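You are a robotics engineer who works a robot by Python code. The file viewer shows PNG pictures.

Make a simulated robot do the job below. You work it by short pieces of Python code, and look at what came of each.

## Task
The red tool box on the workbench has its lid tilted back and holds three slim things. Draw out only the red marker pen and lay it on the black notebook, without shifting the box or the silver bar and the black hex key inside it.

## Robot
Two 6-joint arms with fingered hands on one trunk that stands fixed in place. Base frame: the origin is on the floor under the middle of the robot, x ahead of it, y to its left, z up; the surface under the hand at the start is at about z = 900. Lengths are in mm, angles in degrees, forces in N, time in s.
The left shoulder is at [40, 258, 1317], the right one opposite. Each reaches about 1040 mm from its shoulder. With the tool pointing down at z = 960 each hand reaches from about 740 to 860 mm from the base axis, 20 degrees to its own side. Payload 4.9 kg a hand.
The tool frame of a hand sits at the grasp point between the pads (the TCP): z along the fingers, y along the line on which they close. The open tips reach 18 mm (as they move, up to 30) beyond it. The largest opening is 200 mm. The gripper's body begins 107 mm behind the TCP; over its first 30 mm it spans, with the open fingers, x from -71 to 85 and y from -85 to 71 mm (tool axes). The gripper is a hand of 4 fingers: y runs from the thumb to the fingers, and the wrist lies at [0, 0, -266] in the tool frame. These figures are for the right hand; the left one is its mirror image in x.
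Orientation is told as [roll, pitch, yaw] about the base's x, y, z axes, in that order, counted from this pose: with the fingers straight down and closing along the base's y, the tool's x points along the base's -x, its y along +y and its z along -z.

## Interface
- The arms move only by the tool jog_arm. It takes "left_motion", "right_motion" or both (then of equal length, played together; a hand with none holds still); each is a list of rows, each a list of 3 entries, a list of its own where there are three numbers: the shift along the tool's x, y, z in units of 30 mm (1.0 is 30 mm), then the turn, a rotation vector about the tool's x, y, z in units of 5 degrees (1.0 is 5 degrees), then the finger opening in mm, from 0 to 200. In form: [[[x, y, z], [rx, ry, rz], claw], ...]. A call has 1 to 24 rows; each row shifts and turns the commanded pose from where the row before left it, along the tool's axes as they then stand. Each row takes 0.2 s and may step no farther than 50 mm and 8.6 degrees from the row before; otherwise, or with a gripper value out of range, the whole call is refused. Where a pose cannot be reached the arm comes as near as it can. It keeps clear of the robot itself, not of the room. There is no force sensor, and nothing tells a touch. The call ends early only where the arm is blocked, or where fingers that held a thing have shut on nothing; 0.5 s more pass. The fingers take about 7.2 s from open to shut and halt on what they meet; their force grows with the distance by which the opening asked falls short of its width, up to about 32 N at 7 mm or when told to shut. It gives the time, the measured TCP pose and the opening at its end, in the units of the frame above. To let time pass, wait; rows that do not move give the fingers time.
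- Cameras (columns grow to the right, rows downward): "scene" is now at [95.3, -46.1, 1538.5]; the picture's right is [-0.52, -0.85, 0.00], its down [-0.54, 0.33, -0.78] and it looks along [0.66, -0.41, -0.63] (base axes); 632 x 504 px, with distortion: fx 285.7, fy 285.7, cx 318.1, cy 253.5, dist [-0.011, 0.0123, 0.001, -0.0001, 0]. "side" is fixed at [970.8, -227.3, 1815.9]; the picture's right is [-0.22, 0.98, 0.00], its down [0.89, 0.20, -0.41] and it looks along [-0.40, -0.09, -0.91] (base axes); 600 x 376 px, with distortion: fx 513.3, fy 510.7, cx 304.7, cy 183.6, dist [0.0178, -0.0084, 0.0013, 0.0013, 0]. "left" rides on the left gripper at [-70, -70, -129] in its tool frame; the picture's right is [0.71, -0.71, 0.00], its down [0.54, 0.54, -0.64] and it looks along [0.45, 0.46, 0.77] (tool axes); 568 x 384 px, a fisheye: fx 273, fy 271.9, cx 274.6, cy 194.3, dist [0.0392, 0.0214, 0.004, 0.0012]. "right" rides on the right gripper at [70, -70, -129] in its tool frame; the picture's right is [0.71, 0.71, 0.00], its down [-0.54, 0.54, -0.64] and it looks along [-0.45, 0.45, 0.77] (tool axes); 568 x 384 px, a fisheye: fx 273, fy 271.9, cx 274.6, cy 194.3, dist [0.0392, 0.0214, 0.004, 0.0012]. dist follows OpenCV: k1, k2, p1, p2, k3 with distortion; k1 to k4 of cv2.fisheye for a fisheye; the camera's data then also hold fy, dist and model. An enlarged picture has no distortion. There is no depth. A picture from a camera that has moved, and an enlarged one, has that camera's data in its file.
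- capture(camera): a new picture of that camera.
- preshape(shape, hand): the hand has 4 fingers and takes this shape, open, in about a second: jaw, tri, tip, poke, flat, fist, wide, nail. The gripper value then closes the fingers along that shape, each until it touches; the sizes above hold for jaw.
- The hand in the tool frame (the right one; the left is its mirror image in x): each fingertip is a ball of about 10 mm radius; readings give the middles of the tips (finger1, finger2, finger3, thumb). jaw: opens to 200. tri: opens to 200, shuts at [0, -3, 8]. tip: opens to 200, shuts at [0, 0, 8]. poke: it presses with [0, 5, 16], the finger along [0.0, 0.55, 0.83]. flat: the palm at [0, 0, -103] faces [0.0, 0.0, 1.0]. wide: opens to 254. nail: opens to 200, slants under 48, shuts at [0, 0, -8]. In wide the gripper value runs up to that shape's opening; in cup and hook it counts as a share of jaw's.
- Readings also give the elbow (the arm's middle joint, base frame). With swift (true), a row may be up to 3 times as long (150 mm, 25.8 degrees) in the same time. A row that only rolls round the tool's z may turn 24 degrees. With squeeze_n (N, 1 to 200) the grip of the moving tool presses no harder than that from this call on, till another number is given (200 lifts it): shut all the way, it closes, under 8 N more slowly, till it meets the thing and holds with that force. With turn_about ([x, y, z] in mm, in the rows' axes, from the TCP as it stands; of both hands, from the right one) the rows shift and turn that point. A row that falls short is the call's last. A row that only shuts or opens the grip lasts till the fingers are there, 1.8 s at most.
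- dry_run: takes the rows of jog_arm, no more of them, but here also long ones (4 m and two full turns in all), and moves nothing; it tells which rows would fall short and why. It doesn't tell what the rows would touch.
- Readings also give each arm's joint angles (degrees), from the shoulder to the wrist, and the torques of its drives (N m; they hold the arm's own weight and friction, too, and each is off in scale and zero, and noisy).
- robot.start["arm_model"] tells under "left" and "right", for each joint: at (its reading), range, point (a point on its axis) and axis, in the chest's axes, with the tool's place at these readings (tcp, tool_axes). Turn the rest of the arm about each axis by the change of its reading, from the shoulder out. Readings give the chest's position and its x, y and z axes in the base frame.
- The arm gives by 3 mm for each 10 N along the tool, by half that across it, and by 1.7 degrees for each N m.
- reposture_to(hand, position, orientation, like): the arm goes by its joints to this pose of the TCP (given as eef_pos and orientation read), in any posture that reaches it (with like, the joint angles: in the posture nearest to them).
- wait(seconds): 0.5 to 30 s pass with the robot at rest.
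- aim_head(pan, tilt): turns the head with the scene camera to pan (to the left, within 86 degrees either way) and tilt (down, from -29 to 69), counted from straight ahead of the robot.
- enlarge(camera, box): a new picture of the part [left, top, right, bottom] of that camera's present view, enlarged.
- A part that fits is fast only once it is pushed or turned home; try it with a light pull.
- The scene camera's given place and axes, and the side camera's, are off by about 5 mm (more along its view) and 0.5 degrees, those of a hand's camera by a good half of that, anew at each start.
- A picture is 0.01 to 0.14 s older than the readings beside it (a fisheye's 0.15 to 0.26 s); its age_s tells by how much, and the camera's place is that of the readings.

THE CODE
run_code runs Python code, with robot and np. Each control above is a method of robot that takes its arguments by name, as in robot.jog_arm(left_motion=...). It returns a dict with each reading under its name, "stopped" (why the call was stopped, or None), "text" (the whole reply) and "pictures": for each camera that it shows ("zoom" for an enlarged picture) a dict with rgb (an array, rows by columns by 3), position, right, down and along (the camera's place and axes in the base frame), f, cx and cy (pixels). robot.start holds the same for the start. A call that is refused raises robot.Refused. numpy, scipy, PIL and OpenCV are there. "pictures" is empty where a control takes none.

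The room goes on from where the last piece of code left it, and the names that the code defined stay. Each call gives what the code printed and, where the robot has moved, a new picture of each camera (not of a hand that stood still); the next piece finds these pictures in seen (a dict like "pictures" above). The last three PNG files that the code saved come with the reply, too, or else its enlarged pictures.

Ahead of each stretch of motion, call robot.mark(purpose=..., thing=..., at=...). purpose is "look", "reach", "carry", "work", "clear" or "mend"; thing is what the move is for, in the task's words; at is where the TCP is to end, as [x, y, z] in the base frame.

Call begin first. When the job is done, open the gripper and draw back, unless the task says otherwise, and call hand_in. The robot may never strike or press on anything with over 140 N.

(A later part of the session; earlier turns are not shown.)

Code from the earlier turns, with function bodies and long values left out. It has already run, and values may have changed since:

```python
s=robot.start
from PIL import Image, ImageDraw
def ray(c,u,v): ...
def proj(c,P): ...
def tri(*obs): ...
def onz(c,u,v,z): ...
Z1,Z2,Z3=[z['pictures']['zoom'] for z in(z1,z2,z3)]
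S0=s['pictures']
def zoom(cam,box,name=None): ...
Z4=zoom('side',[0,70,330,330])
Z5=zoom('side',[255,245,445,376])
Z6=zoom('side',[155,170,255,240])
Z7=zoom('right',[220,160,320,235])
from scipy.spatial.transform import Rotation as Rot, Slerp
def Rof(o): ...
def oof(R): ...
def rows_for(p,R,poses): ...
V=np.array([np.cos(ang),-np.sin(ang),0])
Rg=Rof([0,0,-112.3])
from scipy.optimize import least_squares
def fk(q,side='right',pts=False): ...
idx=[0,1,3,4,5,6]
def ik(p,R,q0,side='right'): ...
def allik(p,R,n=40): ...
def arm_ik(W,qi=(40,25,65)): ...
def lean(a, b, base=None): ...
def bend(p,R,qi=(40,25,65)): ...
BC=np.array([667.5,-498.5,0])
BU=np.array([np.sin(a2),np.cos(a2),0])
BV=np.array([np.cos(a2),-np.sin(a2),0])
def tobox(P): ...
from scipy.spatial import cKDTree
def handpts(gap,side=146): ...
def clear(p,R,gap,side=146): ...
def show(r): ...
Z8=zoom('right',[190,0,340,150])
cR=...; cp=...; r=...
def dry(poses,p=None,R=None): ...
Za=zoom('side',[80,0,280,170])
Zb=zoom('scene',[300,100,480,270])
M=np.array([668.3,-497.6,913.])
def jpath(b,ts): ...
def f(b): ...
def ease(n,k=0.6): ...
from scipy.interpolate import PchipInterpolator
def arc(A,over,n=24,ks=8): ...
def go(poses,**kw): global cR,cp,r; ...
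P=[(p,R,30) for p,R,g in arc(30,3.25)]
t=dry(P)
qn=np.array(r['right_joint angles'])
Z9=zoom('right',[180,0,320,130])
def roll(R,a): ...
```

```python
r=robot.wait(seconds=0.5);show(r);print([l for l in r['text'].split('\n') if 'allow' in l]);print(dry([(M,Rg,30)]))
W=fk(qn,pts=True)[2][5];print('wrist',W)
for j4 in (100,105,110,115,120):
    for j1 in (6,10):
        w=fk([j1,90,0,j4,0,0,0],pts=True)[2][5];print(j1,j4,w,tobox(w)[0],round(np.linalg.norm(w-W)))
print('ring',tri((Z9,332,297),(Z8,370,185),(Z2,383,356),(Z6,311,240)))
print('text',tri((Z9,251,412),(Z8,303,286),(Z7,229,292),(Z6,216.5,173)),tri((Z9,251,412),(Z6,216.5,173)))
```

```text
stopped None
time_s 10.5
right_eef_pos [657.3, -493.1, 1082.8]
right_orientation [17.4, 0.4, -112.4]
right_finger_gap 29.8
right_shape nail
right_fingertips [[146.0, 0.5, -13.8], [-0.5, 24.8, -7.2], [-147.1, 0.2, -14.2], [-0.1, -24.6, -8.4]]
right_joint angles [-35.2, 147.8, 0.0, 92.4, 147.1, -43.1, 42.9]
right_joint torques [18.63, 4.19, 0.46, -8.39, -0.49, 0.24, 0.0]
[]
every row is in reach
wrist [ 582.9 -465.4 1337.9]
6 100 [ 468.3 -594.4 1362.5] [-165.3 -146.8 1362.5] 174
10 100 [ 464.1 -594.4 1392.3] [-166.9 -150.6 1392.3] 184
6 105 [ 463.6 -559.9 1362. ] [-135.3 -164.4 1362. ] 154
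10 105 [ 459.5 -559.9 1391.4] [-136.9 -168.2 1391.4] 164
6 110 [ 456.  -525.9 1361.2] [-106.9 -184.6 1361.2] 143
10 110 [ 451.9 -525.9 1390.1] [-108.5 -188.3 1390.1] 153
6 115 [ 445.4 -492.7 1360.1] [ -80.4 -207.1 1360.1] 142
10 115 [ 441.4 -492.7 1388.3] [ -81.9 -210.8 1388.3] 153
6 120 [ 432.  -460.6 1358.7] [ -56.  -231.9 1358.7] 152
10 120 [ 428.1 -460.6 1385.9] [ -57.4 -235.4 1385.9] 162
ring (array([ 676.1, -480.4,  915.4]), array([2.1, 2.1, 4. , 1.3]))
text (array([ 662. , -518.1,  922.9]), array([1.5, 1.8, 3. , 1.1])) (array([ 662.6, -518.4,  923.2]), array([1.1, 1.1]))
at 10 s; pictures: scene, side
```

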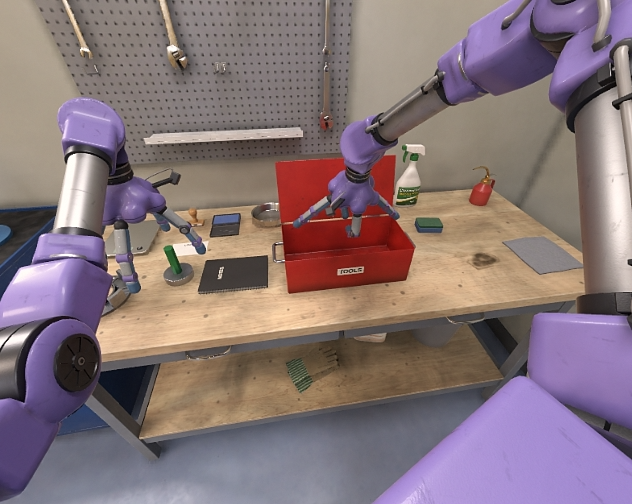

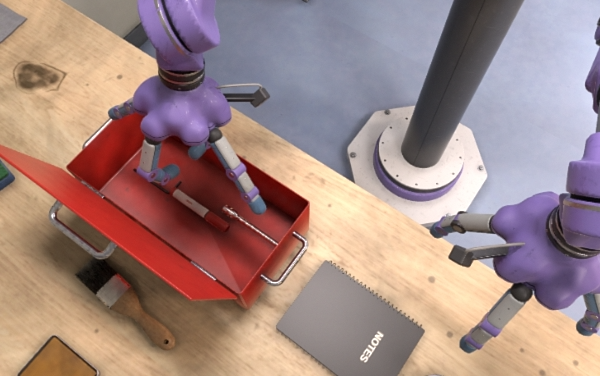

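```python
def sing(j1,j4,R,over):
    P=fk([j1,90,0,j4,0,0,0],pts=True)[2];n=P[3]-P[5];n/=np.linalg.norm(n)
    return P[5]+n*over+R[:,2]*265.7
def line(p0,R0_,p1,R1,ss,g):
    sl=Slerp([0,1],Rot.from_matrix([R0_,R1]))
    return [(p0+(p1-p0)*s_,sl(min(1,s_)).as_matrix(),g) for s_ in ss]
def smooth(n):
    x=np.arange(1,n+1)/n;return 3*x**2-2*x**3
Rs=roll(lean(14,10),8);ps=sing(10,110,Rs,3)
P=line(cp,cR,ps,Rs,smooth(16),30)
print(ps,tobox(ps),min(clear(p,R,60) for p,R,g in P));t=dry(P);print(t)
robot.mark(purpose='mend',thing='red marker pen (bring the elbow down to reach it)',at=ps.tolist())
if 'every' in t: go(P)
```

```text
[ 525.6 -508.7 1135.8] [[ -64.2 -127.  1135.8]] (45.9, 24)
every row is in reach
stopped None
time_s 14.2
right_eef_pos [528.1, -507.3, 1135.1]
right_orientation [12.9, 11.5, -118.7]
right_finger_gap 29.8
right_shape nail
right_fingertips [[146.0, 0.5, -13.8], [-0.5, 24.8, -7.2], [-146.6, -0.3, -14.5], [-0.1, -24.6, -8.4]]
right_joint angles [7.7, 93.6, 0.0, 110.2, 122.1, -94.5, 78.9]
right_joint torques [10.64, 12.57, 0.33, -1.72, -0.41, 0.29, 0.0]
cmd [ 525.6 -508.7 1135.8] [  12.7   11.8 -119. ]
["right joints allow a turn about the tool's z of: [0.0, 0.0]"]
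at 14 s; pictures: scene, right, side
```

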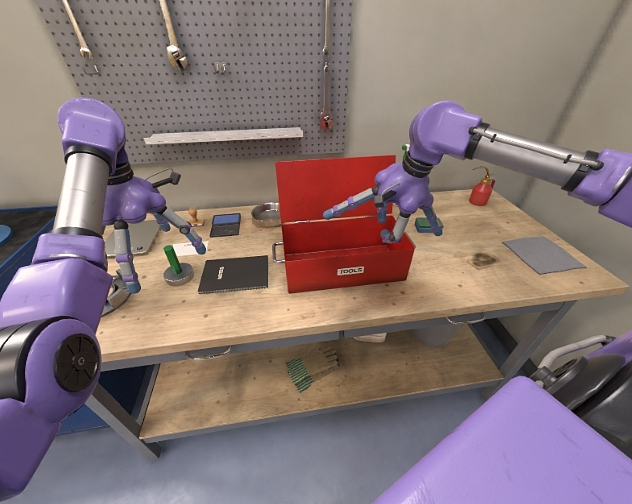

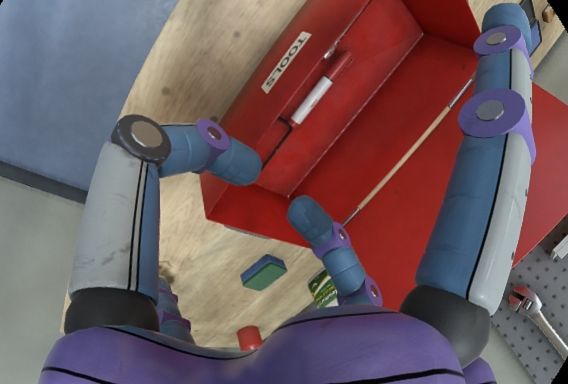

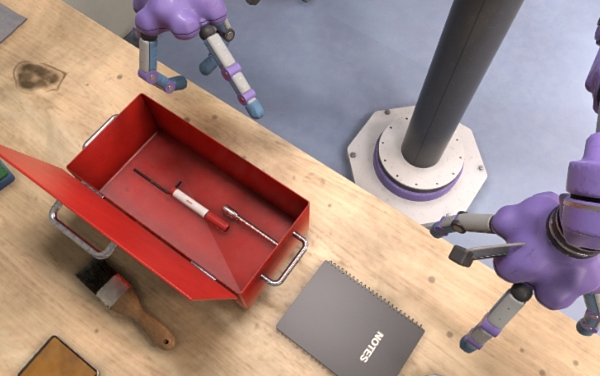

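```python
qn=np.array(r['right_joint angles'])
def jac(q,L=300):
    p,R=fk(q);J=[]
    for i in idx:
        d=q.copy();d[i]+=.01;a,B=fk(d)
        J.append(np.r_[a-p,Rot.from_matrix(B@R.T).as_rotvec()*L]/np.radians(.01))
    return np.array(J).T
u_,s_,vt=np.linalg.svd(jac(qn));print(s_,vt[-1]/-vt[-1][1]*100)
def sim(P,lam,L,sub=10):
    q=qn.copy();p0,R0_=cp,cR;o=[]
    for p1,R1,g in P:
        for p,R,_ in line(p0,R0_,p1,R1,np.arange(1,sub+1)/sub,0):
            a,B=fk(q);e=np.r_[p-a,Rot.from_matrix(R@B.T).as_rotvec()*L];J=jac(q,L)
            q[idx]+=np.degrees(J.T@np.linalg.solve(J@J.T+lam**2*np.eye(6),e))
        p0,R0_=p1,R1;o.append(q[1])
    return np.array(o)
def exitpath(da,db,dj1,dj4,droll,n=10,o1=1.,o2=-7):
    P=[]
    for i in range(1,n+1):
        t=i/n;over=np.interp(t,[0,.3,.6,.75,1],[3,o1,o1-1,o1-2.5,o2])
        R=roll(lean(14+da*t,10+db*t),8+droll*t);P.append((sing(10+dj1*t,110+dj4*t,R,over),R,30))
    return P
for args in [(14,0,0,0,0),(0,8,0,0,0),(0,0,-6,0,0),(0,0,0,5,0),(0,0,0,0,-10),(17,0,-6,0,-10)]:
    P=exitpath(*args);print(args,tobox(P[-1][0]),min(clear(p,R,60) for p,R,g in P))
    for lam,L in[(50,300),(20,1000)]: print('   ',sim(P,lam,L))
print(dry(P),dry(P+[(M+[0,0,170]-V*12,lean(17,0),30),(M,Rg,30)]))
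```

```text
[748.2 606.  504.6 220.7 158.9   6.2] [  63.6 -100.     3.4  -22.7 -120.3   56.1]
(14, 0, 0, 0, 0) [[ -59.   -59.1 1160.6]] (87.1, 8)
    [91.9 90.9 90.2 89.7 89.2 88.7 88.  86.6 83.5 78.5]
    [89.9 89.8 89.7 89.6 89.4 89.1 87.  81.7 78.5 76.1]
(0, 8, 0, 0, 0) [[ -22.5 -120.2 1146.3]] (77.9, 8)
    [92.  91.1 90.6 90.2 89.8 89.5 89.  88.1 86.1 81.6]
    [89.9 89.9 89.8 89.7 89.6 89.3 87.8 81.9 78.6 76.1]
(0, 0, -6, 0, 0) [[ -56.  -114.3 1093.4]] (48.9, 8)
    [91.9 91.  90.4 89.9 89.5 89.1 88.5 87.4 84.8 79.9]
    [89.9 89.8 89.8 89.7 89.5 89.2 87.4 81.8 78.6 76.1]
(0, 0, 0, 5, 0) [[ -31.1 -142.1 1135.6]] (92.2, 8)
    [92.4 91.7 91.5 91.3 91.3 91.4 91.5 92.  93.4 97.3]
    [ 90.   90.   90.   90.1  90.1  90.2  90.5  95.8 102.1 104.8]
(0, 0, 0, 0, -10) [[ -58.1 -119.3 1137.5]] (87.1, 8)
    [92.1 91.4 90.9 90.6 90.4 90.2 90.  89.7 89.  87. ]
    [90.  89.9 89.9 89.9 89.8 89.6 88.8 82.4 78.6 76.1]
(17, 0, -6, 0, -10) [[ -57.3  -42.1 1123.3]] (64.1, 24)
    [91.3 89.9 88.8 87.9 87.  86.2 85.  83.1 80.  76.7]
    [89.7 89.6 89.4 89.2 88.8 88.1 85.5 81.6 78.5 76.1]
every row is in reach every row is in reach
at 14 s; pictures: scene, side
```

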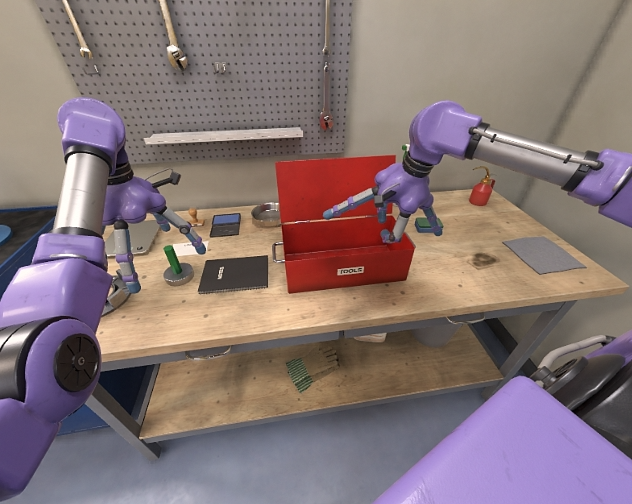

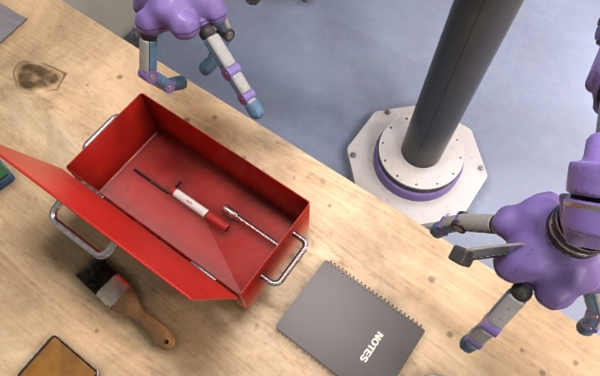

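```python
P=exitpath(15,3,-6,-3,-11,n=10,o1=2.5,o2=-3)
print(tobox(P[-1][0]),min(clear(p,R,60) for p,R,g in P),sim(P,50,300),sim(P,100,300))
t=dry(P+[(M+[0,0,170]-V*12,lean(17,0),30),(M,Rg,30)]);print(t)
robot.mark(purpose='reach',thing='red marker pen',at=[669,-498,915])
if 'every' in t: go(P)
```

```text
[[ -63.4  -41.3 1121.4]] (63.7, 24) [91.2 89.6 88.7 88.  87.6 87.2 86.6 85.6 84.1 82. ] [92.  90.6 89.3 88.1 87.1 86.1 85.2 84.1 83.  81.6]
right hand would fall short: row 1, 3, 5 (row 1: the arm can't take that pose from this posture; short by 8.0 mm and 2.0 degrees; another posture of the arm reaches the last pose)
at 14 s; pictures: scene, side
```

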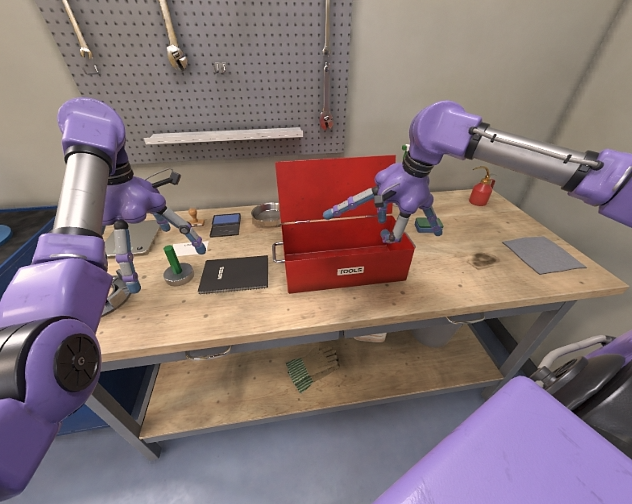

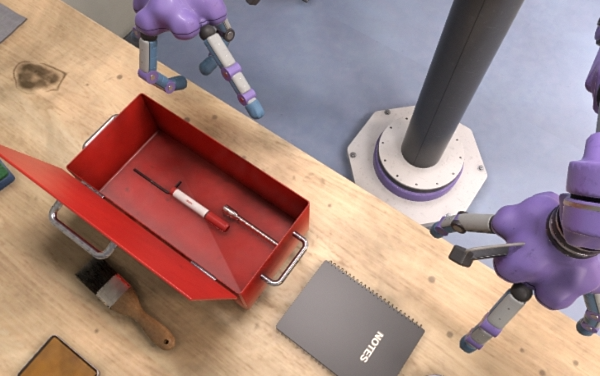

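```python
def exitpath(da,db,dj1,dj4,droll,n=10,o1=1.,o2=-3):
    P=[]
    for i in range(1,n+1):
        t=i/n;over=np.interp(t,[0,.4,.7,1],[o1,o1,o1-1.2,o2])
        R=roll(lean(14+da*t,10+db*t),8+droll*t);P.append((sing(10+dj1*t,110+dj4*t,R,over),R,30))
    return P
for o in (-1,-.5,0,.3,.6,.9,1.2,1.5,1.8,2.1,2.5):
    P=exitpath(15,3,-6,-3,-11,o1=o);print(o,dry(P+[(M+[0,0,170]-V*12,lean(17,0),30),(M,Rg,30)])[:130])
```

```text
-1 every row is in reach
-0.5 every row is in reach
0 every row is in reach
0.3 every row is in reach
0.6 every row is in reach
0.9 every row is in reach
1.2 every row is in reach
1.5 every row is in reach
1.8 every row is in reach
2.1 every row is in reach
2.5 right hand would fall short: row 3 (row 3: the arm can't take that pose from this posture; short by 7.0 mm and 2.0 degrees; anothe
at 14 s; pictures: scene, side
```

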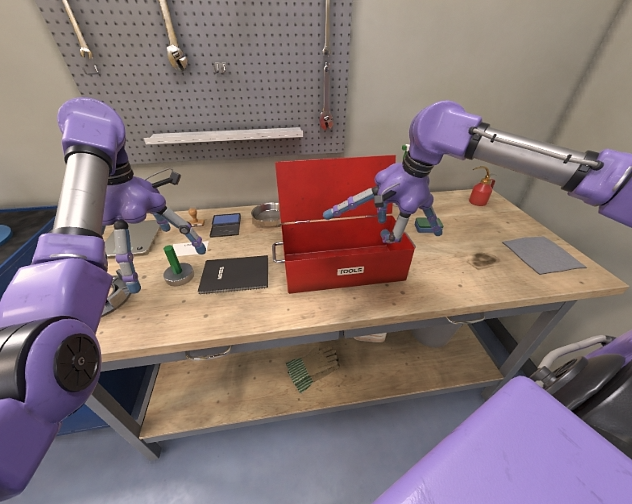

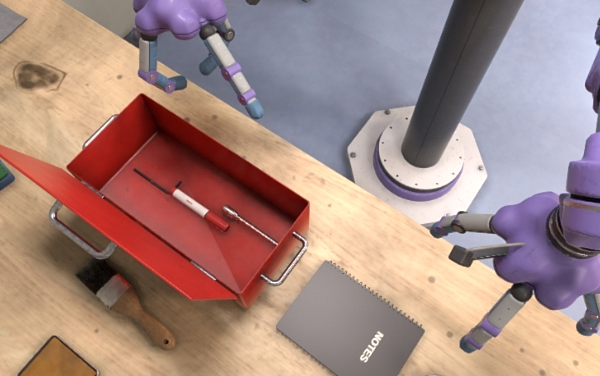

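```python
go(exitpath(15,3,-6,-3,-11,o1=1.5,o2=-2.5));
```

```text
stopped None
time_s 16.7
right_eef_pos [604.7, -540.2, 1121.1]
right_orientation [30.0, 11.3, -106.2]
right_finger_gap 29.8
right_shape nail
right_fingertips [[146.0, 0.5, -13.8], [-0.5, 24.8, -7.2], [-146.6, -0.3, -14.5], [-0.1, -24.6, -8.4]]
right_joint angles [9.8, 81.5, 0.0, 106.5, 101.0, -84.1, 60.7]
right_joint torques [11.74, 13.48, 0.51, 0.77, -0.54, 0.44, 0.08]
cmd [ 604.5 -541.2 1121.3] [  30.    11.  -106.4]
["right joints allow a turn about the tool's z of: [110.0, -230.0]"]
at 17 s; pictures: scene, right, side
```

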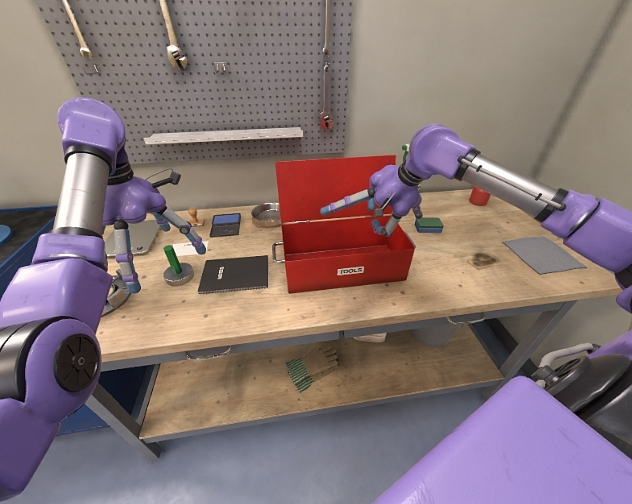

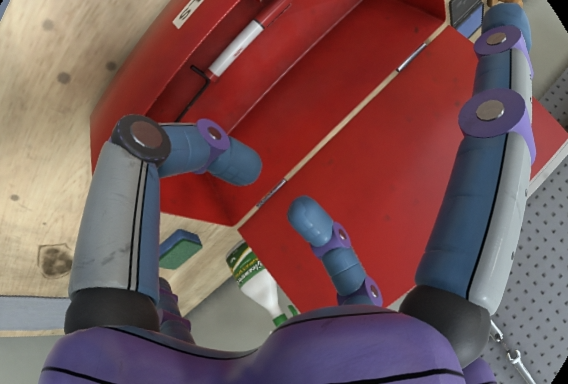

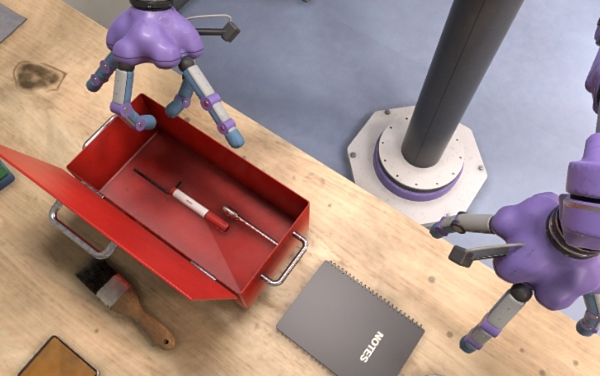

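```python
pm=np.array(r['right_eef_pos']);Rm=Rof(r['right_orientation'])
def totool(P): return Rm.T@(np.array(P)-pm)
def onx(c,u,v,x):
    o,d=ray(c,u,v);o=totool(o);d=Rm.T@d;return o+d*(x-o[0])/d[0]
C=seen['right']
for n,uv,x in [('thumb mid joint',(146,134),13),('thumb knuckle outer',(111,136),5),('thumb distal joint',(213,130),11),('thumb tip',(242,166),0),('f2 tip',(304,212),0),('f2 distal',(342,233),11),('f2 mid',(374,291),13)]:
    print(n,onx(C,*uv,x))
print(proj(C,np.array(r['right_fingertips'])@Rm.T+pm))
cam=pm+Rm@[70,-70,-129];a=proj(seen['side'],cam)[0];b_=proj(seen['scene'],cam)[0];print(a,b_)
Zc=zoom('side',[160,0,260,70]);Zd=zoom('scene',[325,150,430,245]);Z10=zoom('right',[170,0,310,130])
print(proj(Zc,cam),proj(Zd,cam))
print('tips side',proj(seen['side'],np.array(r['right_fingertips'])@Rm.T+pm))
```

```text
thumb mid joint [ 13.  -71.8 -50.3]
thumb knuckle outer [  5.  -81.3 -52.1]
thumb distal joint [ 11.  -49.6 -15.1]
thumb tip [  0.  -23.4  -5.9]
f2 tip [ 0.  27.1 -4.1]
f2 distal [ 11.   49.7 -14.8]
f2 mid [ 13.   70.9 -49.6]
[[506.9  23.1]
 [301.3 214. ]
 [153.7 288.6]
 [239.7 167.4]]
[224.5  38.8] [379.1 210.4]
[[377.4 208.8]] [[324.  321.1]]
tips side [[236.2 140.6]
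 [149.  120.1]
 [ 93.8  84.4]
 [171.6 108.6]]
at 17 s; pictures: 155_zoom.png, 156_zoom.png, 157_zoom.png
```

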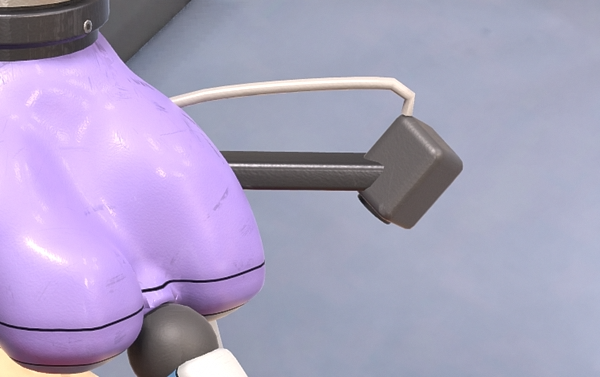

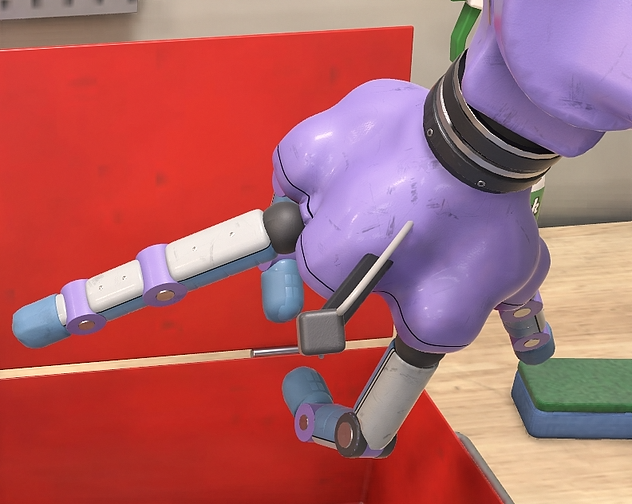

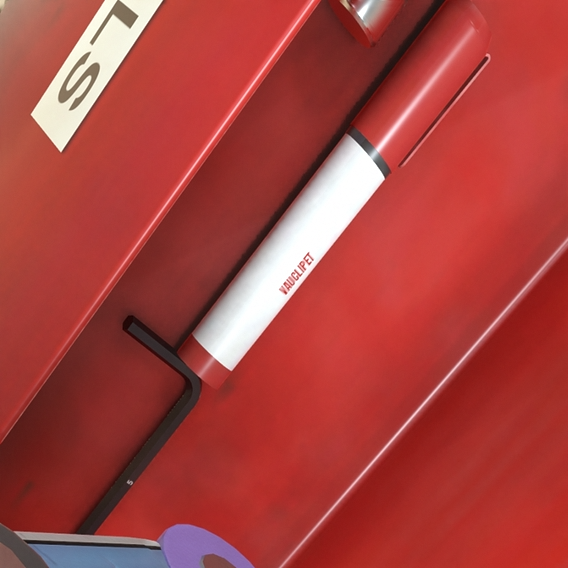

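```python
FI={k:S0['right'][k] for k in('f','fy','cx','cy','dist','model')}
def full(z): return {**{k:z[k] for k in('position','right','down','along')},**FI}
OBS=[]
def add(g,c,w=1.,**k):
    for n,uv in k.items(): OBS.append((g,c,n,uv,w))
add('h',Z2,glint=(169,220),hshort=(276,237),hlong=(84,157));add('h',Z2,.4,FR=(66,88))
add('h',Z7,text=(229,292),ring=(339.5,344),butt=(130.5,196.5))
add('h',Z8,text=(303,286),glint=(154,461),hshort=(158,327),ring=(369,185),butt=(227.5,352),hlong=(89,532),l1=(69,160),l2=(81,191))
add('h',Z2,l1=(437,237),l2=(441,273))
add('h',Z9,text=(251,412),ring=(329.5,298.5),butt=(170.5,480),hshort=(86,449))
add('h',Z10,text=(297,273),ring=(366,156),butt=(212,352),glint=(130,483),hshort=(128,323),l1=(31,114),l2=(61,152))
add('s',Z6,text=(216.5,173),ring=(308,239),butt=(140.5,122),glint=(15,61),hshort=(170,62));add('s',Z1,hlong=(81,86))
add('s',Z4,.5,FR=(213,34),FL=(452,191),BL=(353,324),BR=(104,140))
add('c',Z3,.5,FR=(581,305),FL=(255,338),BL=(245,245),l1=(451,366),l2=(452.5,350))
add('h',full(Z8),.3,FR=(123,190),BR=(253,234),fBR=(234,171),fBL=(411,4))
add('h',full(Z9),.3,FR=(76,222),BR=(220,260),fBL=(413,15))
add('h',full(Z10),.3,BR=(236,227),BL=(446,22));add('h',Z2,.5,fBL=(461,537))
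add('s',Z5,.6,c1=(229,43),c2=(515,245),c3=(87,237),notes=(364,293));add('c',Z3,.6,c1=(211,399),c2=(33,413),c3=(210,322),notes=(90,367))
KNOWN={}
tipsW=np.array(r['right_fingertips'])@Rm.T+pm
KNOWN.update(t2=tipsW[1],t4=tipsW[3],t1=tipsW[0])
add('h',full(Z10),.2,t2=(304,212),t4=(242,166))
add('c',Zd,.4,t1=(33,325),t2=(282,301),t4=(303,388))
T48=np.array([[144.6,0.2,-13.5],[-0.3,108.6,7.2],[-146.0,0.4,-13.2],[0.0,-110.2,7.9]])@Rof([20.0,6.9,-111.1]).T+[603.0,-533.4,1117.6]
KNOWN.update(a1=T48[0],a2=T48[1],a3=T48[2],a4=T48[3])
add('s',Za,.4,a1=(428,338),a2=(149,355),a3=(123,172));add('c',Zb,.4,a1=(109,339),a4=(283,454),a3=(404,342))
def BA():
    names=sorted({o[2] for o in OBS}-set(KNOWN))
    pre=[]
    for g,c,n,uv,w in OBS:
        A=np.array([c['right'],c['down'],c['along']],float).T;o,d=ray(c,*uv);pre.append(('hsc'.index(g),A,o,A.T@d,n,w))
    X0=np.array([tri(*[(o[1],*o[3]) for o in OBS if o[2]==n])[0] for n in names])
    def f(x):
        E=x[:18].reshape(3,6);X=dict(zip(names,x[18:].reshape(-1,3)));X.update(KNOWN);Rr=[Rot.from_rotvec(e[3:],degrees=True).as_matrix() for e in E];o_=[]
        for g,A,o,d,n,w in pre:
            v=X[n]-(o+A@E[g,:3]);o_+=list(np.cross(v/np.linalg.norm(v),A@Rr[g]@d)/.0015*w)
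        return np.r_[o_,(E/np.array([[2.5]*3+[.3]*3,[4,4,7]+[.4]*3,[4,4,7]+[.4]*3])).ravel()]
    R_=least_squares(f,np.r_[np.zeros(18),X0.ravel()],loss='soft_l1')
    print('rms',np.sqrt(np.mean(R_.fun**2)));E=R_.x[:18].reshape(3,6);print(np.round(E,2).tolist())
    return E,dict(zip(names,R_.x[18:].reshape(-1,3)))
E,X=BA()
for n,p in X.items(): print(n,p,tobox(p)[0])
d=X['ring']-X['butt'];print('marker heading',np.degrees(np.arctan2(d[0],d[1])),np.linalg.norm(d))
```

```text
rms 0.8781357482429208
[[-2.36, 1.12, -7.88, -0.2, 0.35, -0.32], [0.28, 0.96, 4.12, 0.5, -0.04, -0.32], [3.22, -1.75, 5.34, 0.51, 0.12, 0.01]]
BL [ 822.4 -359.9 1036.1] [ 187.7   89.4 1036.1]
BR [ 681.3 -701.5 1037.9] [-182.    91.  1037.9]
FL [ 651.6 -290.7 1033.5] [ 185.6  -94.9 1033.5]
FR [ 512.  -636.9 1033.1] [-187.7  -90.  1033.1]
butt [ 642.1 -550.6  921.5] [-57.9  -3.4 921.5]
c1 [ 706.8 -248.2  915.1] [246.1 -60.3 915.1]
c2 [790.7 -58.6 919.6] [453.3 -56.1 919.6]
c3 [ 841.8 -306.1  917.7] [244.8  86.5 917.7]
fBL [ 817.1 -361.4  915.4] [184.3  85.1 915.4]
fBR [ 497.8 -409.4 1261.6] [  16.7 -190.9 1261.6]
glint [ 628.7 -605.3  917.2] [-113.5    5.4  917.2]
hlong [ 610.6 -649.   914.3] [-160.8    5.6  914.3]
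hshort [ 616.  -552.5  913.1] [-69.7 -26.6 913.1]
l1 [ 563.9 -497.2  963.2] [-38.8 -96.1 963.2]
l2 [ 563.6 -497.2  988.2] [-38.9 -96.3 988.2]
notes [ 837.  -140.2  917.9] [395.9  18.1 917.9]
ring [ 671.  -479.3  922.7] [ 19.   -4.2 922.7]
text [ 658.2 -516.6  928.8] [-20.3  -1.6 928.8]
marker heading 22.090936281042843 76.92395443595075
at 17 s; pictures: none, as the robot has not moved
```

```python
def corr(c,e):
    A=np.array([c['right'],c['down'],c['along']],float).T;B=A@Rot.from_rotvec(e[3:],degrees=True).as_matrix()
    return {**c,'position':np.array(c['position'])+A@e[:3],'right':B[:,0],'down':B[:,1],'along':B[:,2]}
def circle(c,P,rad,n=40):
    v=P-c['position'];v/=np.linalg.norm(v);a=np.cross(v,[.3,.5,.8]);a/=np.linalg.norm(a);b=np.cross(v,a)
    t=np.linspace(0,2*np.pi,n);return proj(c,P+rad*(np.outer(np.cos(t),a)+np.outer(np.sin(t),b)))
def tipsheet(items,e,name,H=32,k=5):
    ims=[]
    for c,P in items:
        u,v=np.round(proj(c,P)[0]).astype(int)
        im=Image.fromarray(c['rgb']).crop((u-H,v-H,u+H,v+H)).resize((2*H*k,2*H*k),Image.BICUBIC);im=im.point(lambda x:min(255,int(x*1.4)));d=ImageDraw.Draw(im)
        for cc,col in((c,'yellow'),(corr(c,e),'lime')):
            for x,y in (circle(cc,P,10)-[u-H,v-H]+.5)*k: d.ellipse((x-1,y-1,x+1,y+1),fill=col)
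        ims.append(np.array(im))
    while len(ims)%4: ims.append(ims[0]*0)
    Image.fromarray(np.vstack([np.hstack(ims[i:i+4]) for i in range(0,len(ims),4)])).save(name)
T0=np.array(s['right_fingertips'])@Rof(s['right_orientation']).T+s['right_eef_pos']
C17=seen['right'];seen17=dict(seen)
ITEMS=[(S0['right'],p) for p in T0]+[(C17,p) for p in tipsW]
tipsheet(ITEMS,E[0],'tips.png')
print(Rm.T@(C17['position']-pm),Rof(s['right_orientation']).T@(S0['right']['position']-s['right_eef_pos']))
```

```text
[  69.8  -68.7 -126.5] [  70.2  -70.1 -128.2]
at 17 s; pictures: tips.png
```

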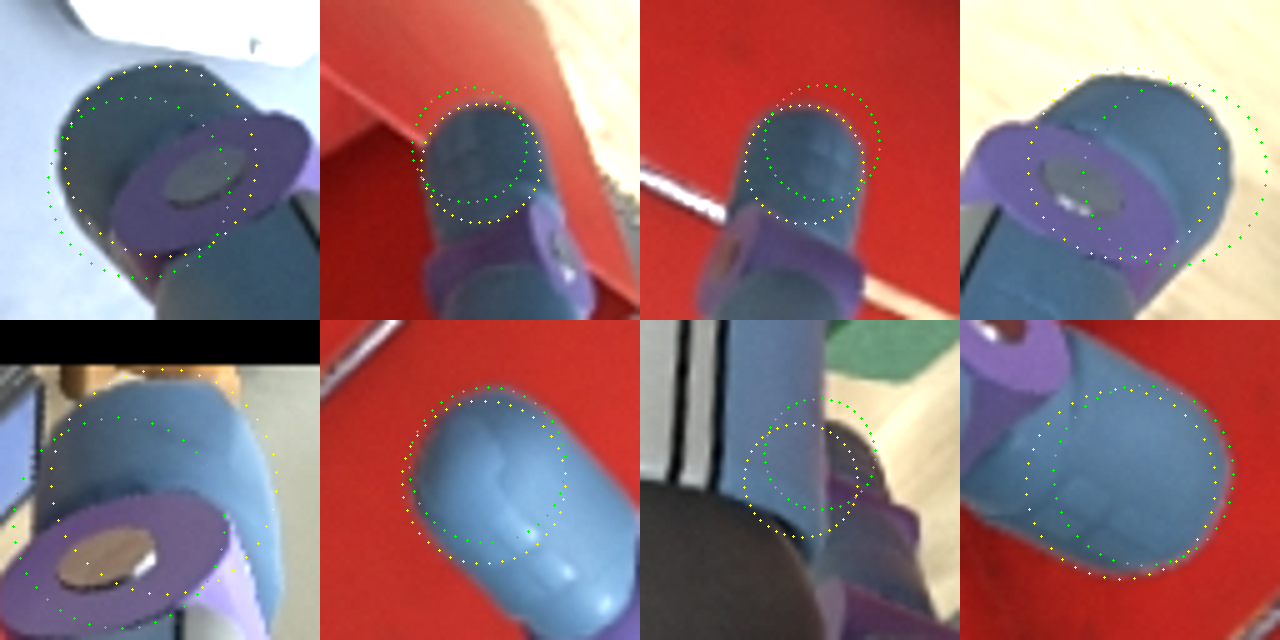

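```python
OBS=[o for o in OBS if o[2]!='fBR' and not(o[0]=='h' and o[2] in('t2','t4'))]
def BA():
    names=sorted({o[2] for o in OBS}-set(KNOWN));views=sorted({tuple(np.round(o[1]['position'])) for o in OBS if o[0]=='h'});nv=3+len(views)
    pre=[]
    for g,c,n,uv,w in OBS:
        A=np.array([c['right'],c['down'],c['along']],float).T;o,d=ray(c,*uv)
        pre.append((3+views.index(tuple(np.round(c['position']))) if g=='h' else 'hsc'.index(g),A,o,A.T@d,n,w))
    X0=np.array([tri(*[(o[1],*o[3]) for o in OBS if o[2]==n])[0] for n in names])
    SG=np.array([[.8]*3+[.25]*3,[4,4,7]+[.4]*3,[4,4,7]+[.4]*3]+[[.7]*3+[.15]*3]*len(views))
    def f(x):
        E=x[:6*nv].reshape(nv,6);F=E.copy();F[3:]+=E[0];X=dict(zip(names,x[6*nv:].reshape(-1,3)));X.update(KNOWN);Rr=Rot.from_rotvec(F[:,3:],degrees=True).as_matrix()
        g=np.array([p[0] for p in pre]);A=np.array([p[1] for p in pre]);v=np.array([X[p[4]]-p[2] for p in pre])-np.einsum('nij,nj->ni',A,F[g,:3])
        d=np.einsum('nij,njk,nk->ni',A,Rr[g],np.array([p[3] for p in pre]));w=np.array([p[5] for p in pre])[:,None]
        return np.r_[(np.cross(v/np.linalg.norm(v,axis=1)[:,None],d)/.0015*w).ravel(),(E/SG).ravel()]
    R_=least_squares(f,np.r_[np.zeros(6*nv),X0.ravel()])
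    print('rms',np.sqrt(np.mean(R_.fun**2)));E=R_.x[:6*nv].reshape(nv,6);print(np.round(E,2).tolist())
    e=np.linalg.norm(R_.fun[:3*len(pre)].reshape(-1,3),axis=1);print([(pre[i][0],pre[i][4],round(float(e[i]),1)) for i in np.argsort(-e)[:6]])
    return E,dict(zip(names,R_.x[6*nv:].reshape(-1,3)))
E,X=BA()
for n,p in X.items(): print(n,p,tobox(p)[0])
d=X['ring']-X['butt'];print('marker heading',np.degrees(np.arctan2(d[0],d[1])),np.linalg.norm(d))
for z,p,o in[(Z8,[603.0,-533.4,1117.6],[20.0,6.9,-111.1]),(Z9,[657.3,-493.1,1082.9],[17.4,0.4,-112.3]),(Z10,pm,r['right_orientation'])]:
    R=Rof(o);print(R.T@(z['position']-p),100*R.T@z['along'],100*R.T@z['right'])
```

```text
rms 0.678031611019024
[[-1.11, -0.1, -0.76, -0.06, -0.11, 0.16], [-0.87, 0.17, 3.82, 0.12, -0.06, -0.03], [2.67, -2.66, 6.81, 0.43, 0.14, 0.16], [-0.5, 0.21, 0.15, 0.0, -0.1, 0.16], [-0.83, 0.25, -0.52, -0.11, -0.13, -0.06], [0.15, -0.35, -0.04, 0.06, 0.1, -0.06], [0.32, -0.19, -0.18, 0.03, 0.1, 0.02]]
[(3, 'hshort', 7.4), (5, 'hshort', 2.2), (4, 'hshort', 2.0), (6, 'hshort', 1.8), (5, 'BR', 1.8), (1, 'FR', 1.6)]
BL [ 827.3 -363.6 1031.6] [ 186.1   95.4 1031.6]
BR [ 682.6 -705.4 1031. ] [-185.    93.7 1031. ]
FL [ 655.5 -291.8 1030.1] [ 186.1  -90.8 1030.1]
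FR [ 514.1 -636.9 1027.8] [-186.9  -88.1 1027.8]
butt [ 645.1 -552.9  915.5] [-58.8   0.3 915.5]
c1 [ 711.7 -249.3  910.6] [246.9 -55.4 910.6]
c2 [796.7 -59.  915.3] [455.3 -50.4 915.3]
c3 [ 846.8 -307.8  913.5] [245.1  91.9 913.5]
fBL [ 826.3 -364.2  905.7] [185.2  94.7 905.7]
glint [ 631.1 -607.3  911.2] [-114.4    8.4  911.2]
hlong [ 613.1 -650.8  907.1] [-161.5    8.6  907.1]
hshort [ 619.2 -553.9  909.4] [-69.7 -23.1 909.4]
l1 [ 567.4 -498.9  958.3] [-39.  -92.2 958.3]
l2 [ 567.1 -499.   983.5] [-39.2 -92.4 983.5]
notes [ 842.8 -141.2  913.6] [397.3  23.8 913.6]
ring [ 675.  -481.9  916.7] [ 18.2   0.5 916.7]
text [ 661.6 -519.1  922.9] [-21.2   2.5 922.9]
marker heading 22.814179044200824 76.97032463003141
[  68.7  -69.  -128.4] [-45.4  45.6  76.6] [70.7 70.7 -0.1]
[  69.3  -68.1 -129.2] [-45.4  45.4  76.6] [70.7 70.7  0. ]
[  69.8  -68.7 -126.5] [-45.4  45.5  76.6] [70.8 70.6  0. ]
at 17 s; pictures: none, as the robot has not moved
```

```python
pts=[]
for u in np.arange(-187,187,2):
    for z in np.arange(900,1031,2): pts+=[(u,-89,z),(u,93,z)]
    for t in np.linspace(0,1,80): pts.append((u,95+58*t,1031+187*t))
for v in np.arange(-89,94,2):
    for z in np.arange(900,1031,2): pts+=[(-185,v,z),(185,v,z)]
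BT=cKDTree(np.array(pts,float))
def handpts(gap=30,side=146):
    H=[]
    for sg in (1,-1):
        for ch in ([(146*sg,0,-14),(55*sg,0,-115)],[(0,25*sg,-8),(0,50*sg,-15),(0,72*sg,-50),(0,55*sg,-115)]):
            for a,b in zip(ch,ch[1:]):
                for t in np.linspace(0,1,8): H.append((*(np.array(a)*(1-t)+np.array(b)*t),11.5))
        H+=[(0,50*sg,-130,22),(50*sg,0,-130,22)]
    H+=[(77,-77,-139,17),(0,0,-150,55),(0,0,-266,60)]
    return np.array(H)
U,V=BU,BV;Rg=Rof([0,0,-112.7])
G=BC+U*2+V*1.0
def at(u,v,z): return BC+U*u+V*v+[0,0,z]
from scipy.interpolate import CubicSpline
def spl(keys,n,g,k=.7):
    # keys: (t,p,R); smooth path through them
    T=[x[0] for x in keys];Y=np.array([np.r_[x[1],Rot.from_matrix(x[2]@Rg.T).as_rotvec()] for x in keys])
    y=PchipInterpolator(T,Y)(ease(n,k));return [(a[:3],Rot.from_rotvec(a[3:]).as_matrix()@Rg,g) for a in y]
def check(P,q):
    for p,R,g in P:
        q,e=ik(p,R,q);print(tobox(p)[0],oof(R),q,round(e,1),clear(p,R,30))
P=spl([(0,cp,cR),(.5,at(-3,-7,1090),lean(19,3)),(.75,at(2,4,1046),lean(10,0.5)),(1,at(2,2.5,1000),lean(2,0))],20,30)
check(P,np.array(r['right_joint angles']))
t=dry(P+[(at(2,1,909),lean(-1.5,-1),30)]);print(t)
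if 'every' in t and min(clear(p,R,30) for p,R,g in P)[0]>10: go(P)
```

```text
[ -60.7  -40.3 1121.3] [  29.8   10.6 -106.6] [ 13.1  76.7   0.  106.5  99.5 -90.5  62.8] 0.0 (67.7, 34)
[ -57.3  -38.7 1121.1] [  29.5   10.3 -107. ] [ 16.   72.3   0.  106.2  98.3 -96.1  64.5] 0.0 (67.7, 34)
[ -52.7  -36.7 1120.7] [  29.1    9.8 -107.4] [  18.9   67.8    0.   105.9   97.2 -102.2   66.4] 0.0 (67.6, 34)
[ -46.7  -33.9 1119.8] [  28.6    9.2 -108. ] [  22.1   62.8    0.   105.3   95.9 -108.8   68.6] 0.0 (67.6, 34)
[ -39.3  -30.5 1118.2] [  27.8    8.4 -108.7] [  25.3   57.5    0.   104.4   94.7 -116.    71.1] 0.0 (67.1, 49)
[ -30.9  -26.5 1115.3] [  26.7    7.4 -109.5] [  28.4   52.     0.   103.2   93.4 -123.4   73.7] 0.0 (65.7, 49)
[ -22.   -21.9 1111.1] [  25.3    6.3 -110.4] [  31.4   46.7    0.   101.4   92.3 -130.6   76.2] 0.0 (63.5, 49)
[ -13.6  -17.  1105.3] [  23.5    5.2 -111.2] [  34.1   41.9    0.    99.1   91.4 -137.2   78.6] 0.0 (60.5, 49)
[  -7.   -12.  1098.1] [  21.4    4.  -111.8] [  36.5   37.9    0.    96.3   90.7 -142.9   80.5] 0.0 (57.0, 49)
[  -3.   -7. 1090.] [  19.     2.9 -112.2] [  38.7   34.8    0.    93.    90.5 -147.6   81.8] 0.0 (53.6, 49)
[  -0.7   -1.9 1078.1] [  16.2    2.  -112.4] [  40.6   32.3    0.    89.1   90.2 -151.2   82.4] 0.0 (48.3, 49)
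[   1.1    2.2 1062.5] [  13.1    1.2 -112.6] [  42.2   30.2    0.    84.8   89.4 -153.6   82.4] 0.0 (41.5, 49)
[   2.     4.  1047.8] [  10.3    0.6 -112.6] [  43.3   28.8    0.    81.2   88.8 -155.1   82.3] 0.0 (34.8, 52)
[   2.1    3.9 1035.9] [   8.1    0.2 -112.7] [  44.    27.9    0.    78.6   88.6 -156.1   82.2] 0.0 (28.9, 53)
[   2.2    3.8 1025.8] [   6.3   -0.  -112.7] [  44.5   27.3    0.    76.3   88.3 -156.6   81.9] 0.0 (24.2, 54)
[   2.2    3.6 1017.5] [   4.9   -0.1 -112.7] [  44.9   26.9    0.    74.5   88.  -156.7   81.5] 0.0 (20.6, 54)
[   2.2    3.3 1011.2] [   3.8   -0.1 -112.7] [  45.2   26.6    0.    73.1   87.7 -156.7   81.1] 0.0 (17.8, 55)
[   2.1    3.  1006.5] [   3.    -0.1 -112.7] [  45.4   26.4    0.    72.1   87.5 -156.6   80.8] 0.0 (15.9, 56)
[   2.1    2.7 1002.9] [   2.5   -0.  -112.7] [  45.5   26.2    0.    71.3   87.3 -156.5   80.5] 0.0 (14.3, 56)
[   2.     2.5 1000. ] [   2.     0.  -112.7] [  45.7   26.1    0.    70.7   87.2 -156.4   80.3] 0.0 (13.1, 56)
every row is in reach
stopped None
time_s 21.1
right_eef_pos [671.2, -497.4, 999.4]
right_orientation [2.1, 0.1, -112.7]
right_finger_gap 29.8
right_shape nail
right_fingertips [[145.8, 0.5, -13.1], [-0.5, 24.8, -7.2], [-146.6, -0.3, -14.5], [-0.1, -24.6, -8.4]]
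right_joint angles [45.6, 26.1, 0.0, 70.8, 87.2, -156.3, 80.2]
right_joint torques [20.71, 3.29, 0.44, 8.4, -0.41, 0.08, -0.05]
cmd [ 670.6 -497.6 1000. ] [   2.     0.  -112.7]
["right joints allow a turn about the tool's z of: [90.0, -250.0]"]
at 21 s; pictures: scene, right, side
```

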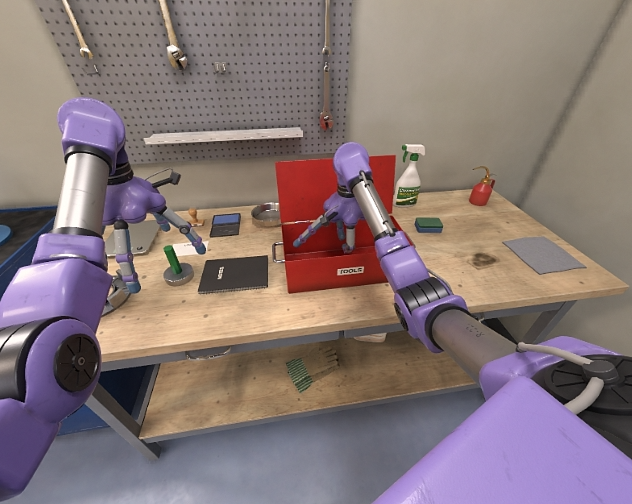

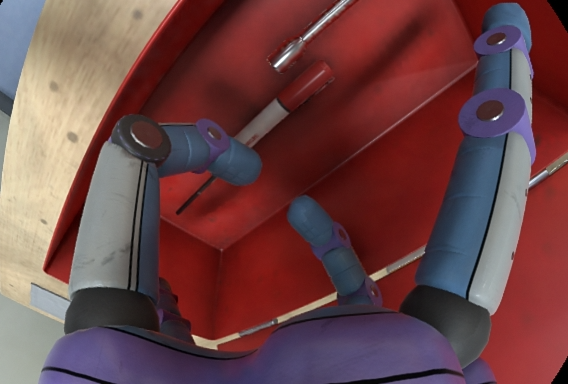

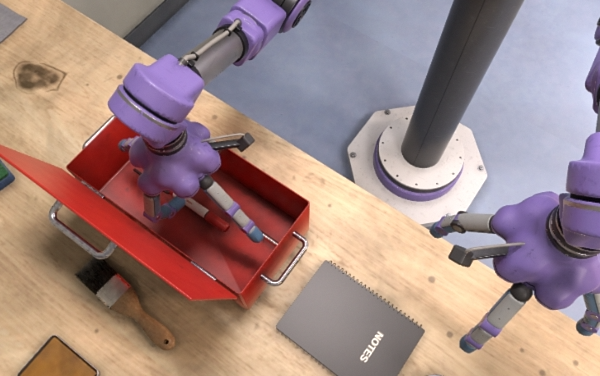

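```python
seen21=dict(seen);r21=r
def bright(z,name,g=0.7,pts=None):
    im=Image.fromarray((255*(z['rgb']/255.)**g).astype('uint8'));d=ImageDraw.Draw(im)
    if pts is not None:
        for x,y in proj(z,pts): d.ellipse((x-1,y-1,x+1,y+1),fill='cyan')
    im.save(name)
Z11=zoom('right',[160,40,350,230]);Z12=zoom('right',[30,60,260,360]);Z13=zoom('side',[120,110,320,310])
bright(Z11,'a.png');bright(Z12,'b.png',pts=[at(u,-90,1029) for u in range(-180,100,15)]);bright(Z13,'c.png',1)
for n in('text','ring','glint','hlong'): print(n,proj(Z11,X[n]))
T21=np.array(r['right_fingertips'])@Rof(r['right_orientation']).T+r['right_eef_pos'];print(proj(Z13,T21))
```

```text
text [[288.1 325.3]]
ring [[370.1 228.7]]
glint [[144.7 466.9]]
hlong [[ 84.5 519.7]]
[[367.5 237.1]
 [223.4 171.3]
 [122.4  66.1]
 [259.1 131.3]]
at 21 s; pictures: a.png, b.png, c.png
```

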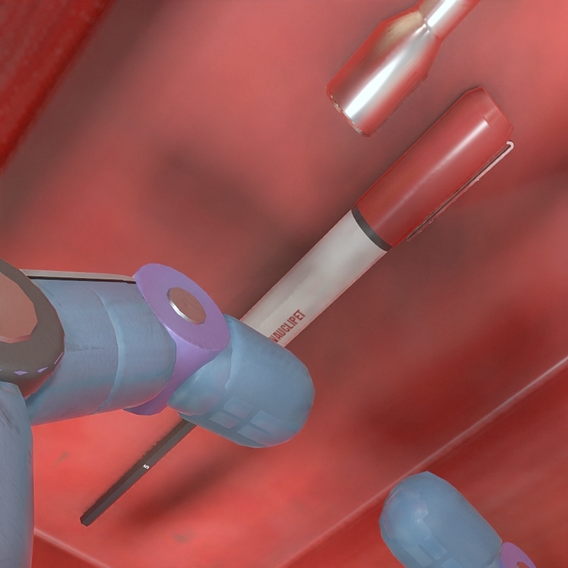

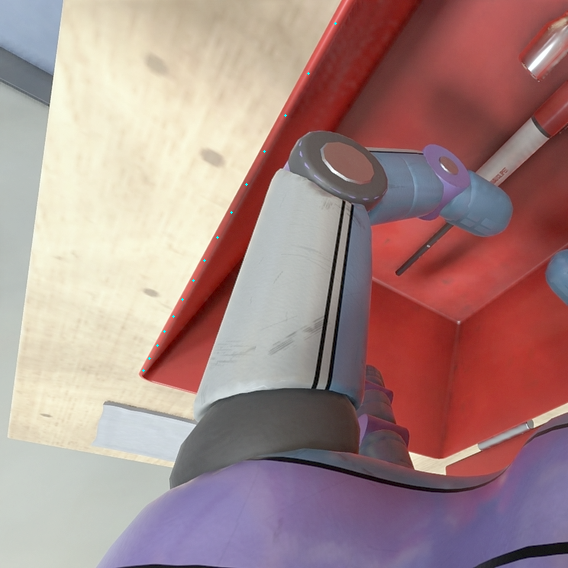

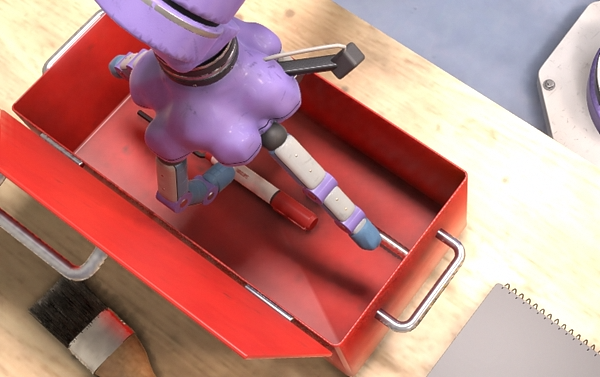

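```python
OBS=[o for o in OBS if o[2]!='hshort']
add('h',Z11,text=(287,327),ring=(369,231),glint=(146,466.5),hlong=(84.5,521.5))
add('h',Z12,.3,FR=(141,375));KNOWN['b1']=T21[0];add('s',Z13,.4,b1=(368,238))
E,X=BA()
for n in('text','ring','butt','glint','hlong','FR','FL','BL','BR','fBL','notes'): print(n,X[n],tobox(X[n])[0])
P=line(cp,cR,at(2,0.6,913),lean(-1.5,-0.8),smooth(12),30)
check(P,np.array(r['right_joint angles']))
if abs(X['ring'][2]-916.5)<2 and abs(tobox(X['ring'])[0,1]-.5)<1.5: go(P)
```

```text
rms 0.4018852628095382
[[-0.69, -0.06, -0.66, -0.04, -0.25, -0.02], [-0.79, 0.75, 3.67, 0.2, -0.06, 0.02], [2.58, -2.75, 6.83, 0.41, 0.17, 0.09], [-0.42, 0.1, 0.28, -0.0, -0.12, 0.11], [-0.89, 0.34, -0.43, -0.1, -0.16, -0.04], [0.14, -0.26, -0.07, 0.04, 0.07, -0.07], [0.14, -0.11, -0.28, 0.02, 0.01, 0.07], [0.5, -0.12, -0.01, 0.02, 0.12, -0.07]]
[(5, 'FR', 1.7), (5, 'BR', 1.7), (4, 'BR', 1.5), (1, 'FR', 1.4), (7, 'FR', 1.2), (5, 'glint', 1.1)]
text [ 660.6 -519.5  923.4] [-22.    1.7 923.4]
ring [ 674.  -482.4  916.9] [ 17.3  -0.2 916.9]
butt [ 644.1 -553.2  916. ] [-59.5  -0.4 916. ]
glint [ 630.5 -607.7  911.3] [-115.     8.1  911.3]
hlong [ 612.3 -650.9  908.5] [-161.9    7.9  908.5]
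FR [ 513.2 -636.4 1029.4] [-186.7  -89.1 1029.4]
FL [ 654.9 -291.8 1030.1] [ 185.8  -91.3 1030.1]
BL [ 826.7 -364.  1030.8] [ 185.6   95.  1030.8]
BR [ 681.8 -705.2 1031.3] [-185.2   92.9 1031.3]
fBL [ 824.8 -365.1  905.8] [183.8  93.7 905.8]
notes [ 842.2 -141.4  913.1] [396.9  23.4 913.1]
[  2.    2.5 998.3] [   1.9   -0.  -112.7] [  45.6   26.1    0.    70.5   86.8 -156.    79.9] 0.0 (12.3, 56)
[  2.    2.4 993.6] [   1.7   -0.1 -112.7] [  45.4   26.     0.    70.2   85.8 -155.    78.9] 0.0 (9.7, 57)
[  2.    2.2 986.4] [   1.5   -0.1 -112.7] [  45.1   25.9    0.    69.7   84.4 -153.5   77.5] 0.0 (7.1, 57)
[  2.    2.  977.4] [   1.1   -0.2 -112.7] [  44.7   25.6    0.    68.9   82.6 -151.7   75.8] 0.0 (6.6, 57)
[  2.    1.8 967.3] [   0.7   -0.3 -112.7] [  44.3   25.4    0.    68.1   80.7 -149.7   74. ] 0.0 (6.7, 57)
[  2.    1.5 956.5] [   0.3   -0.4 -112.7] [  44.    25.1    0.    67.1   78.8 -147.6   72.1] 0.0 (6.8, 57)
[  2.    1.3 945.7] [  -0.2   -0.5 -112.7] [  43.7   24.9    0.    66.    76.9 -145.7   70.2] 0.0 (7.0, 57)
[  2.    1.1 935.6] [  -0.6   -0.6 -112.7] [  43.4   24.6    0.    65.    75.1 -143.8   68.6] 0.0 (7.1, 57)
[  2.    0.9 926.6] [  -1.    -0.7 -112.7] [  43.2   24.3    0.    64.    73.6 -142.2   67.1] 0.0 (7.2, 57)
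[  2.    0.7 919.4] [  -1.2   -0.7 -112.7] [  43.1   24.1    0.    63.2   72.5 -140.9   66. ] 0.0 (7.4, 57)
[  2.    0.6 914.7] [  -1.4   -0.8 -112.7] [  43.1   24.     0.    62.6   71.7 -140.1   65.3] 0.0 (7.4, 57)
[  2.    0.6 913. ] [  -1.5   -0.8 -112.7] [  43.    24.     0.    62.4   71.4 -139.8   65. ] 0.0 (7.5, 57)
stopped None
time_s 23.8
right_eef_pos [668.2, -496.4, 912.7]
right_orientation [-1.6, -0.9, -112.7]
right_finger_gap 29.8
right_shape nail
right_fingertips [[145.8, 0.5, -13.1], [-0.5, 24.8, -7.2], [-146.6, -0.3, -14.5], [-0.1, -24.6, -8.4]]
right_joint angles [43.1, 23.9, 0.0, 62.4, 71.5, -140.1, 65.3]
right_joint torques [20.72, 3.45, 0.35, 9.17, -0.42, -0.02, -0.04]
cmd [ 668.8 -496.9  913. ] [  -1.5   -0.8 -112.7]
["right joints allow a turn about the tool's z of: [100.0, -230.0]"]
at 24 s; pictures: scene, right, side
```

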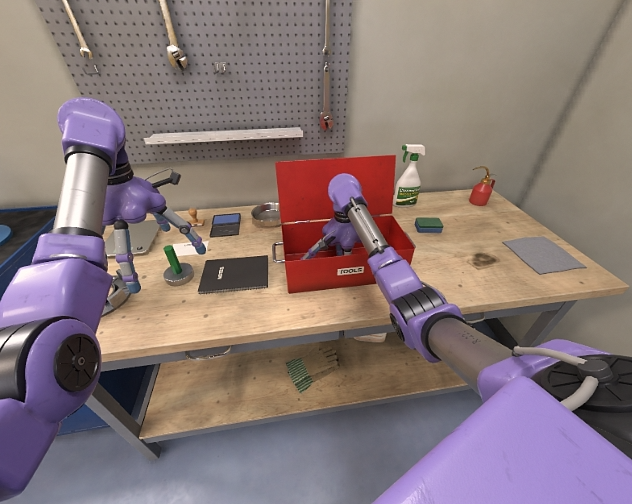

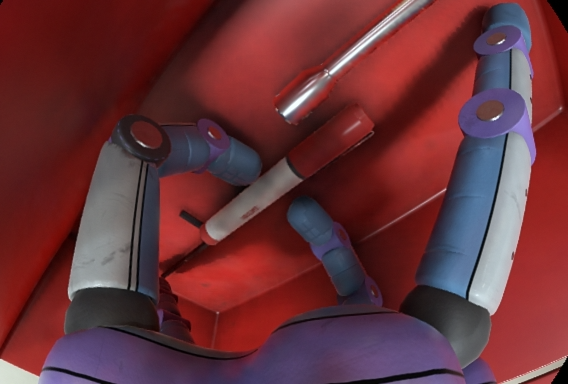

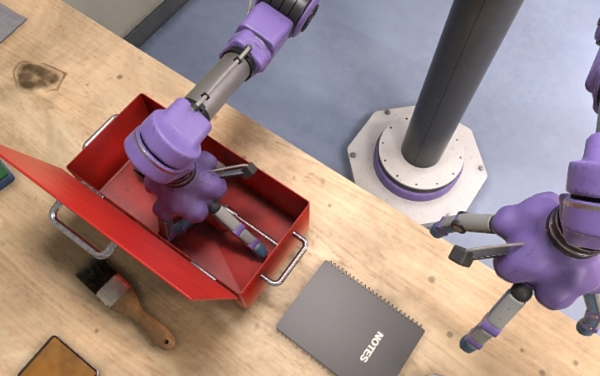

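```python
seen24=dict(seen);r24=r
Z14=zoom('right',[160,85,390,290]);Z15=zoom('side',[190,140,290,210]);Z16=zoom('scene',[290,210,380,280])
bright(Z14,'a.png');bright(Z15,'b.png',1);bright(Z16,'c.png',1)
for n in('text','ring','butt','glint','hlong'): print(n,proj(corr(Z14,E[0]),X[n]))
T24=np.array(r['right_fingertips'])@Rof(r['right_orientation']).T+r['right_eef_pos'];print(proj(corr(Z14,E[0]),T24),tobox(T24))
```

```text
text [[228.1 352.4]]
ring [[329.3 252.8]]
butt [[145.4 391.4]]
glint [[ 75.8 463.4]]
hlong [[ 14.4 504.6]]
[[1021.2 -243.3]
 [ 349.1  343.1]
 [  -2.8  529. ]
 [ 214.2  239.9]] [[ 148.2    0.7  923.5]
 [   1.8   24.8  919.2]
 [-144.1   -0.1  929.5]
 [   2.3  -24.5  921.8]]
at 24 s; pictures: a.png, b.png, c.png
```

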